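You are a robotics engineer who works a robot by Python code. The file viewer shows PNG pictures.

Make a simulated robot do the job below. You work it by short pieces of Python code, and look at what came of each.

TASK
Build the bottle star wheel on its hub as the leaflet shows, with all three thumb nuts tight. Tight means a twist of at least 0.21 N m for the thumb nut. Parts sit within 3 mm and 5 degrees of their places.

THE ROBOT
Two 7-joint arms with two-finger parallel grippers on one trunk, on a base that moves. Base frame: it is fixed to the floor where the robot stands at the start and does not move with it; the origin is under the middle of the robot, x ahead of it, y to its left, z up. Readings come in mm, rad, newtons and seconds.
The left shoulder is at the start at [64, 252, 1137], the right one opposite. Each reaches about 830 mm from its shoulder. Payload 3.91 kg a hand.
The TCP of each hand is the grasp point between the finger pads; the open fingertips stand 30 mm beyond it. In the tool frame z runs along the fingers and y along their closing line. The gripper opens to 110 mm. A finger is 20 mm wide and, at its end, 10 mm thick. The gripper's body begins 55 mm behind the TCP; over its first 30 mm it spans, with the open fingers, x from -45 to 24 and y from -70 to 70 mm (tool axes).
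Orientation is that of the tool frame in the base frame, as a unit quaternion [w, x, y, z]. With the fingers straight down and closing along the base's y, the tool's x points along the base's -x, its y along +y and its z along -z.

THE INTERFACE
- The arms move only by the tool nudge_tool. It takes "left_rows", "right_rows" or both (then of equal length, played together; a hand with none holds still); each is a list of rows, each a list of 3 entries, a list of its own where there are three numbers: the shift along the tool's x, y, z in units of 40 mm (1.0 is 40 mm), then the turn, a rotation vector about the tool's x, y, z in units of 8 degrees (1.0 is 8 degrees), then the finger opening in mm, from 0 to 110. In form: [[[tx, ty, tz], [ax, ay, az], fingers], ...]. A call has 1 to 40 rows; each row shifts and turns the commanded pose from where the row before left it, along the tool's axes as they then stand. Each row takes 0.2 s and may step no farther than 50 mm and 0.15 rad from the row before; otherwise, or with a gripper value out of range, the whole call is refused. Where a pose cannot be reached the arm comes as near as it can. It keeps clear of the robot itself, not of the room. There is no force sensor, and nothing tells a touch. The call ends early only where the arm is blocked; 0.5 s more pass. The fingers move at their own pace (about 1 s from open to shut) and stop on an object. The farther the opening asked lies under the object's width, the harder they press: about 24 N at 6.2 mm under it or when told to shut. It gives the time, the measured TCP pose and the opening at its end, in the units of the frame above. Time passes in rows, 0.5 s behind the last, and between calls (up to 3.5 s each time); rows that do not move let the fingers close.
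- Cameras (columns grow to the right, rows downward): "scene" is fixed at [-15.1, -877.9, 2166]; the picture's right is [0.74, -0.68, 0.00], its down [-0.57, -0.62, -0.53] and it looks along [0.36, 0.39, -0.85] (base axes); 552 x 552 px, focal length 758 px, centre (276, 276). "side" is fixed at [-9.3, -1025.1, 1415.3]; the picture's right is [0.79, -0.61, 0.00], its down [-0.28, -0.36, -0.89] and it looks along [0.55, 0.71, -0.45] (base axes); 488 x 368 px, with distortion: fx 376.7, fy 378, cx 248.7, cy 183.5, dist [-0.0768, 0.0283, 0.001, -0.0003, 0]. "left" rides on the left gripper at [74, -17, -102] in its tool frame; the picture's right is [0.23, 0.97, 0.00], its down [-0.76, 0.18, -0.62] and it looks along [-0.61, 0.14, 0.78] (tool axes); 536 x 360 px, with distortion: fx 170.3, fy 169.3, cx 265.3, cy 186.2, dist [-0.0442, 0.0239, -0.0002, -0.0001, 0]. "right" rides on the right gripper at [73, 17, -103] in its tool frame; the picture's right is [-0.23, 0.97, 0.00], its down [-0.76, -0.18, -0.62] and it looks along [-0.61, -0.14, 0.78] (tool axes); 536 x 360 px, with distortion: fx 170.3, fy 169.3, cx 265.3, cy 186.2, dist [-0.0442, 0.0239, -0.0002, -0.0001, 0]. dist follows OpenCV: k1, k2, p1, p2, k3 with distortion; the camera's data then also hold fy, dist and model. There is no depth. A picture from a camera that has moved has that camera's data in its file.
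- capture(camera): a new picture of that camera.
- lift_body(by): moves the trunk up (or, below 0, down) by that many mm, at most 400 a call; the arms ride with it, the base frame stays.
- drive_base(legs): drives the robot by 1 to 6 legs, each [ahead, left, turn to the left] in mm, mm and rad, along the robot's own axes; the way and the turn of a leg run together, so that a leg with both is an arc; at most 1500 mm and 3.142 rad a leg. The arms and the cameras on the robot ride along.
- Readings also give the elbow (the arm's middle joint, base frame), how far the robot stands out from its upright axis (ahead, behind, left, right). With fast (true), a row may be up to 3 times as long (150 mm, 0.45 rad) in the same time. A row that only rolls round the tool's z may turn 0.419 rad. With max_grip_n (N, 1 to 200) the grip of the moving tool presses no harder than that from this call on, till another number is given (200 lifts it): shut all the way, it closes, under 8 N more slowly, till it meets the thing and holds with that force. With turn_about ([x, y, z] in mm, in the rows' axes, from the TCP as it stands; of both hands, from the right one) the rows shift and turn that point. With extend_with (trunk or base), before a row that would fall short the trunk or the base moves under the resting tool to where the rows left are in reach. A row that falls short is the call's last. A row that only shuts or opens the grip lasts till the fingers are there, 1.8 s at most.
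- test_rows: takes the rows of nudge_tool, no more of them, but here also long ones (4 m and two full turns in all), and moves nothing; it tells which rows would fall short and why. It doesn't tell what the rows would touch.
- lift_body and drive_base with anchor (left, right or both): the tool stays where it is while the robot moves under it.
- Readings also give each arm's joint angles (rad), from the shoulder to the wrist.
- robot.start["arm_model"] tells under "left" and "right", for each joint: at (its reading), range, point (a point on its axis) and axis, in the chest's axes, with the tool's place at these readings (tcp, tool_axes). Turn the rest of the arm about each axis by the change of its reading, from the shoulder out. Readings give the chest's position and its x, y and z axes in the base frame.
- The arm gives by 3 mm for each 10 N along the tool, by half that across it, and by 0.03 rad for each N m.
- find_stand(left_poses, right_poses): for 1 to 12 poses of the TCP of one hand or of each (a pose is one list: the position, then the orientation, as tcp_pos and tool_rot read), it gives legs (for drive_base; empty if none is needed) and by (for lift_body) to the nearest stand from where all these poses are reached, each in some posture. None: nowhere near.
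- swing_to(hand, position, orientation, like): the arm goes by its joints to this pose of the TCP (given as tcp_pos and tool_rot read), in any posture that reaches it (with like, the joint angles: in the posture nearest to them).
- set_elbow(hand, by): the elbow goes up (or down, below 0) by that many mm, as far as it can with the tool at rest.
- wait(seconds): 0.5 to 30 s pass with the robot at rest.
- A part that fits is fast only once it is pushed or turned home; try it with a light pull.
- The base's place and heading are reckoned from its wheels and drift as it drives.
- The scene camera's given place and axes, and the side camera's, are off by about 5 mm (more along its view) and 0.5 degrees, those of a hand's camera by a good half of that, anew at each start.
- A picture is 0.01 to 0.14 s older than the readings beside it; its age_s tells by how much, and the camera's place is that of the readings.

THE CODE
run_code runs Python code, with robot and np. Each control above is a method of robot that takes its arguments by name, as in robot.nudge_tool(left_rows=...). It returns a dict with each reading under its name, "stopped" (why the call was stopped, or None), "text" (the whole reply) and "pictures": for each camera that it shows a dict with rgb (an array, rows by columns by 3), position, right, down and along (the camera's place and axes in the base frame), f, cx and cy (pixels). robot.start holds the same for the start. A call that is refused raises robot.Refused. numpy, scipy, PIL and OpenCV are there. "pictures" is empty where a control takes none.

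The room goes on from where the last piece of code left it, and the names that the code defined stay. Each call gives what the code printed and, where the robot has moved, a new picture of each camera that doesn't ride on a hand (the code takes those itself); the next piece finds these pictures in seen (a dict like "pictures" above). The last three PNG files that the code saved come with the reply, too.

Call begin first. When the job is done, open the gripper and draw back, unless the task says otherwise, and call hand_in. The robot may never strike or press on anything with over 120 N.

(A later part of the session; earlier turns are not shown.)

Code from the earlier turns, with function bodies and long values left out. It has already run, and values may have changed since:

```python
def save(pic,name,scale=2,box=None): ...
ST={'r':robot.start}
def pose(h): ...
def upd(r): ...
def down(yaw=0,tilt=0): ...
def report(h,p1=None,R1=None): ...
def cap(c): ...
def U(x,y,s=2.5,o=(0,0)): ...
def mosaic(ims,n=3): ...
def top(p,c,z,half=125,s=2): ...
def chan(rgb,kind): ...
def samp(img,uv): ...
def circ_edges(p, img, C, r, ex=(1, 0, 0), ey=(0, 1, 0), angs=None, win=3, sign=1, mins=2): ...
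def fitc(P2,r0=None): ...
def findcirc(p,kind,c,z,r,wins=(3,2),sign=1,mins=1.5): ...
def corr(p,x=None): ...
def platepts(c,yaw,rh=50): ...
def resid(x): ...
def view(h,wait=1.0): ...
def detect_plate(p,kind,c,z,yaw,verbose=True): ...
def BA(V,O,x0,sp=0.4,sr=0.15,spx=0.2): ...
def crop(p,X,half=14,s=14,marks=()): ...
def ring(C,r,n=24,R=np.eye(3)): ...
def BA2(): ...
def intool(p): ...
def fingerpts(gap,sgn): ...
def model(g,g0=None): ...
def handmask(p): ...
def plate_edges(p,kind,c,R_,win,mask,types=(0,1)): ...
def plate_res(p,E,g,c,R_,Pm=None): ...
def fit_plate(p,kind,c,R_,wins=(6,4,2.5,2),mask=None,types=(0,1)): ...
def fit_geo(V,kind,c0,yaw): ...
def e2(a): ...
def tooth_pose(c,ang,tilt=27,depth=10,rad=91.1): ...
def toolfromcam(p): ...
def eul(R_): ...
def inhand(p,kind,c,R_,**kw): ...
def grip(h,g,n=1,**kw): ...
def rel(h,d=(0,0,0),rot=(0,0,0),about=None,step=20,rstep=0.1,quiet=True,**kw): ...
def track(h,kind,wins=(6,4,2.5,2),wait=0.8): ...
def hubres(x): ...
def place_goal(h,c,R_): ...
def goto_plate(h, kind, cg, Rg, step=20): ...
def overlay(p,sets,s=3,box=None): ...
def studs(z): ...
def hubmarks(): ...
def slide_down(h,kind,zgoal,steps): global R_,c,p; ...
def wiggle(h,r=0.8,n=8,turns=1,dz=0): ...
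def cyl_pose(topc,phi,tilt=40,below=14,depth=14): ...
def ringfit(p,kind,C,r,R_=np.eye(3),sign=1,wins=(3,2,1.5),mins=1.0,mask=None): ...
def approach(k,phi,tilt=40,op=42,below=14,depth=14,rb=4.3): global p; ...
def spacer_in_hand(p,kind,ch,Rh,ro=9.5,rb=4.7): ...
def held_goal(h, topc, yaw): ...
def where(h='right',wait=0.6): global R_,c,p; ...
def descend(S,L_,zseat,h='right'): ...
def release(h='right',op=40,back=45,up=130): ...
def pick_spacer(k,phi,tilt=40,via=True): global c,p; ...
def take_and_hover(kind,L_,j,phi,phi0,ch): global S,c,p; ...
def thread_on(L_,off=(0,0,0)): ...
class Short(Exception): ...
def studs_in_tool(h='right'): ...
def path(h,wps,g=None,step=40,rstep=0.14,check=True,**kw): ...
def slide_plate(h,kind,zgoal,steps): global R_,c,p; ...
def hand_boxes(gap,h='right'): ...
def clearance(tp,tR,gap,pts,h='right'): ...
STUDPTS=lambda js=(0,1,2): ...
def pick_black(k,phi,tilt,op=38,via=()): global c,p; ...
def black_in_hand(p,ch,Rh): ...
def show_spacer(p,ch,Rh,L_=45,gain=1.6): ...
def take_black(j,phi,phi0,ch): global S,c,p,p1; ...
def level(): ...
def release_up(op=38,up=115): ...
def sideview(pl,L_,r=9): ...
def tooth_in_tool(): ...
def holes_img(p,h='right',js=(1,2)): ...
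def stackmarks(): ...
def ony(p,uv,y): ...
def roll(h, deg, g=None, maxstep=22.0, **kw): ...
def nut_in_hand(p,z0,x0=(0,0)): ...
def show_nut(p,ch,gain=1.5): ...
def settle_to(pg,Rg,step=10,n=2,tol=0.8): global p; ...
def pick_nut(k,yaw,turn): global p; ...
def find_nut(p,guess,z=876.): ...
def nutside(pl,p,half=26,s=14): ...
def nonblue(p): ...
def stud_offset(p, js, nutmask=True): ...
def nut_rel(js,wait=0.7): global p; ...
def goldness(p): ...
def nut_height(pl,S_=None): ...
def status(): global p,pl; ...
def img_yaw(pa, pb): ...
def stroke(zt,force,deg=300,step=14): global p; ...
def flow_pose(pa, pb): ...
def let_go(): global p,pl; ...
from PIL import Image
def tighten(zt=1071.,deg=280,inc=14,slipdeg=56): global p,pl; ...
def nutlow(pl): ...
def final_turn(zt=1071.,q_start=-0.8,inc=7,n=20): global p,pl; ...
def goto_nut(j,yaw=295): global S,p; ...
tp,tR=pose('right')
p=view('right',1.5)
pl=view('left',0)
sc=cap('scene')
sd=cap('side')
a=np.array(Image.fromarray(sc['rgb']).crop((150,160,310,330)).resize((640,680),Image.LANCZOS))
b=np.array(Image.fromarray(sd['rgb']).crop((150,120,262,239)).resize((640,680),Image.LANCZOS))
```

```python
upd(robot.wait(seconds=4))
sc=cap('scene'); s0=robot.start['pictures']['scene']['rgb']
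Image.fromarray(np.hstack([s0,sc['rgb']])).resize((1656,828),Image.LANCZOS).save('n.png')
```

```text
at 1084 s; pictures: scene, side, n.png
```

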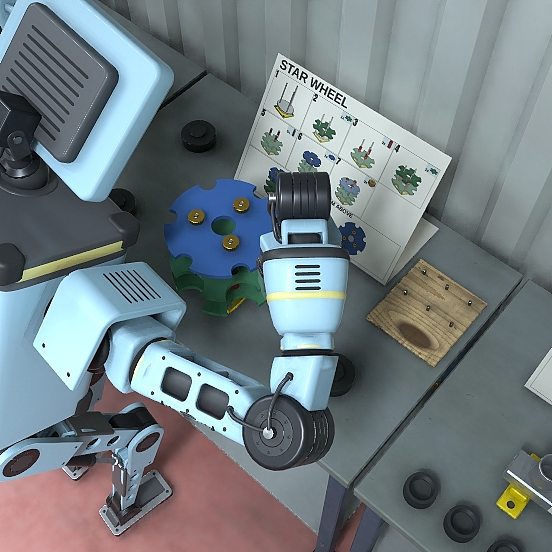

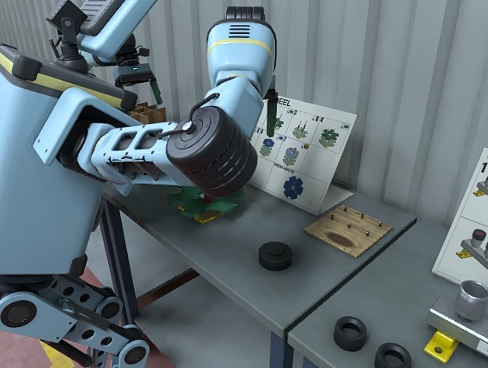

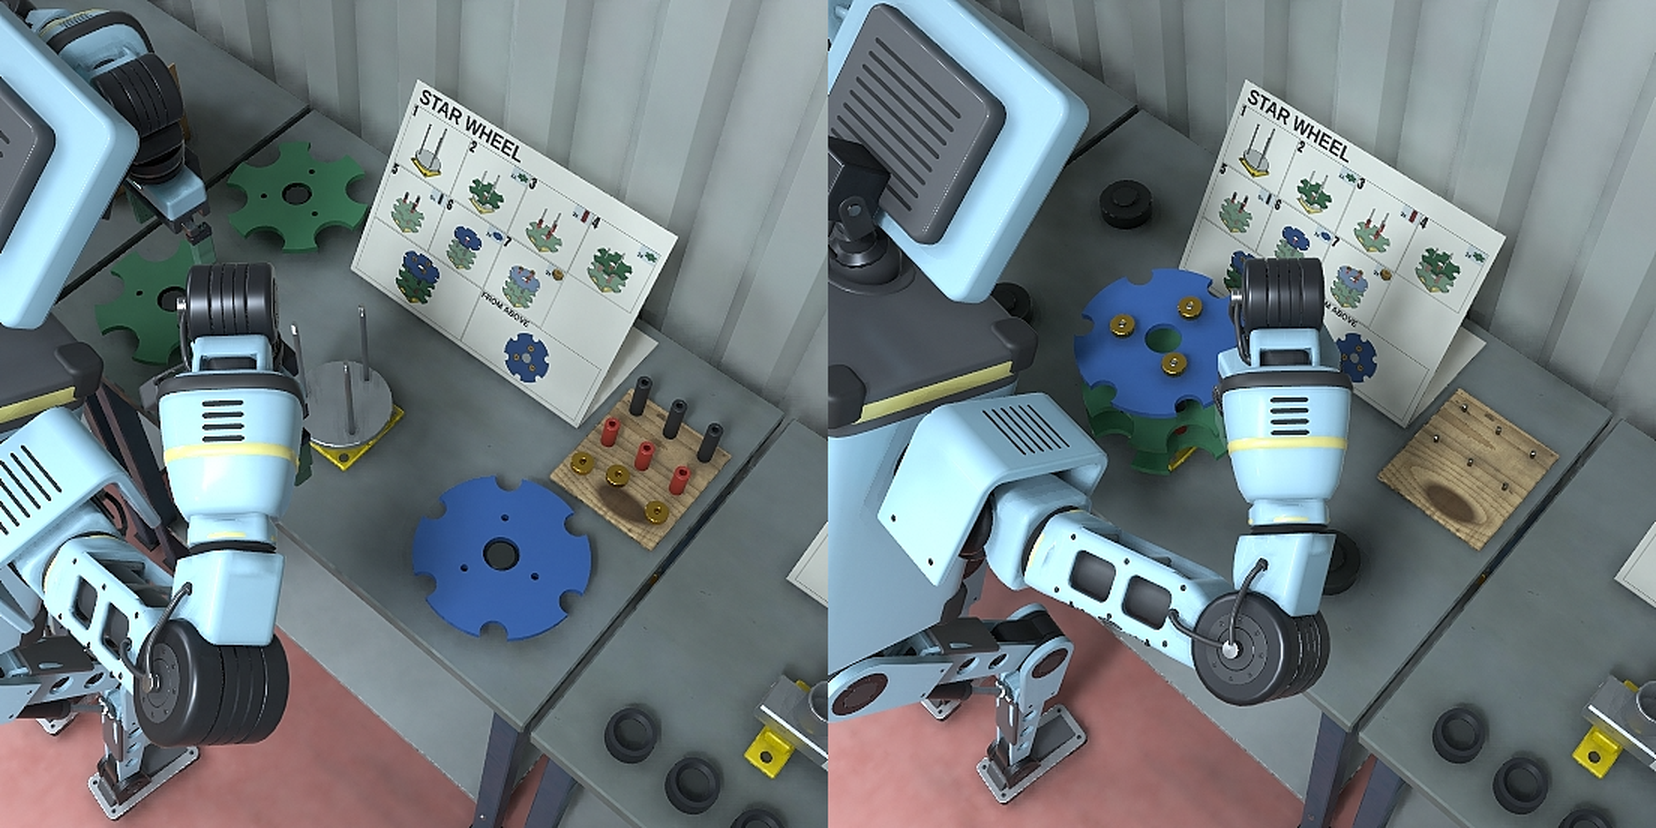

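Request:
hand_in()

```text
Handed in.
```

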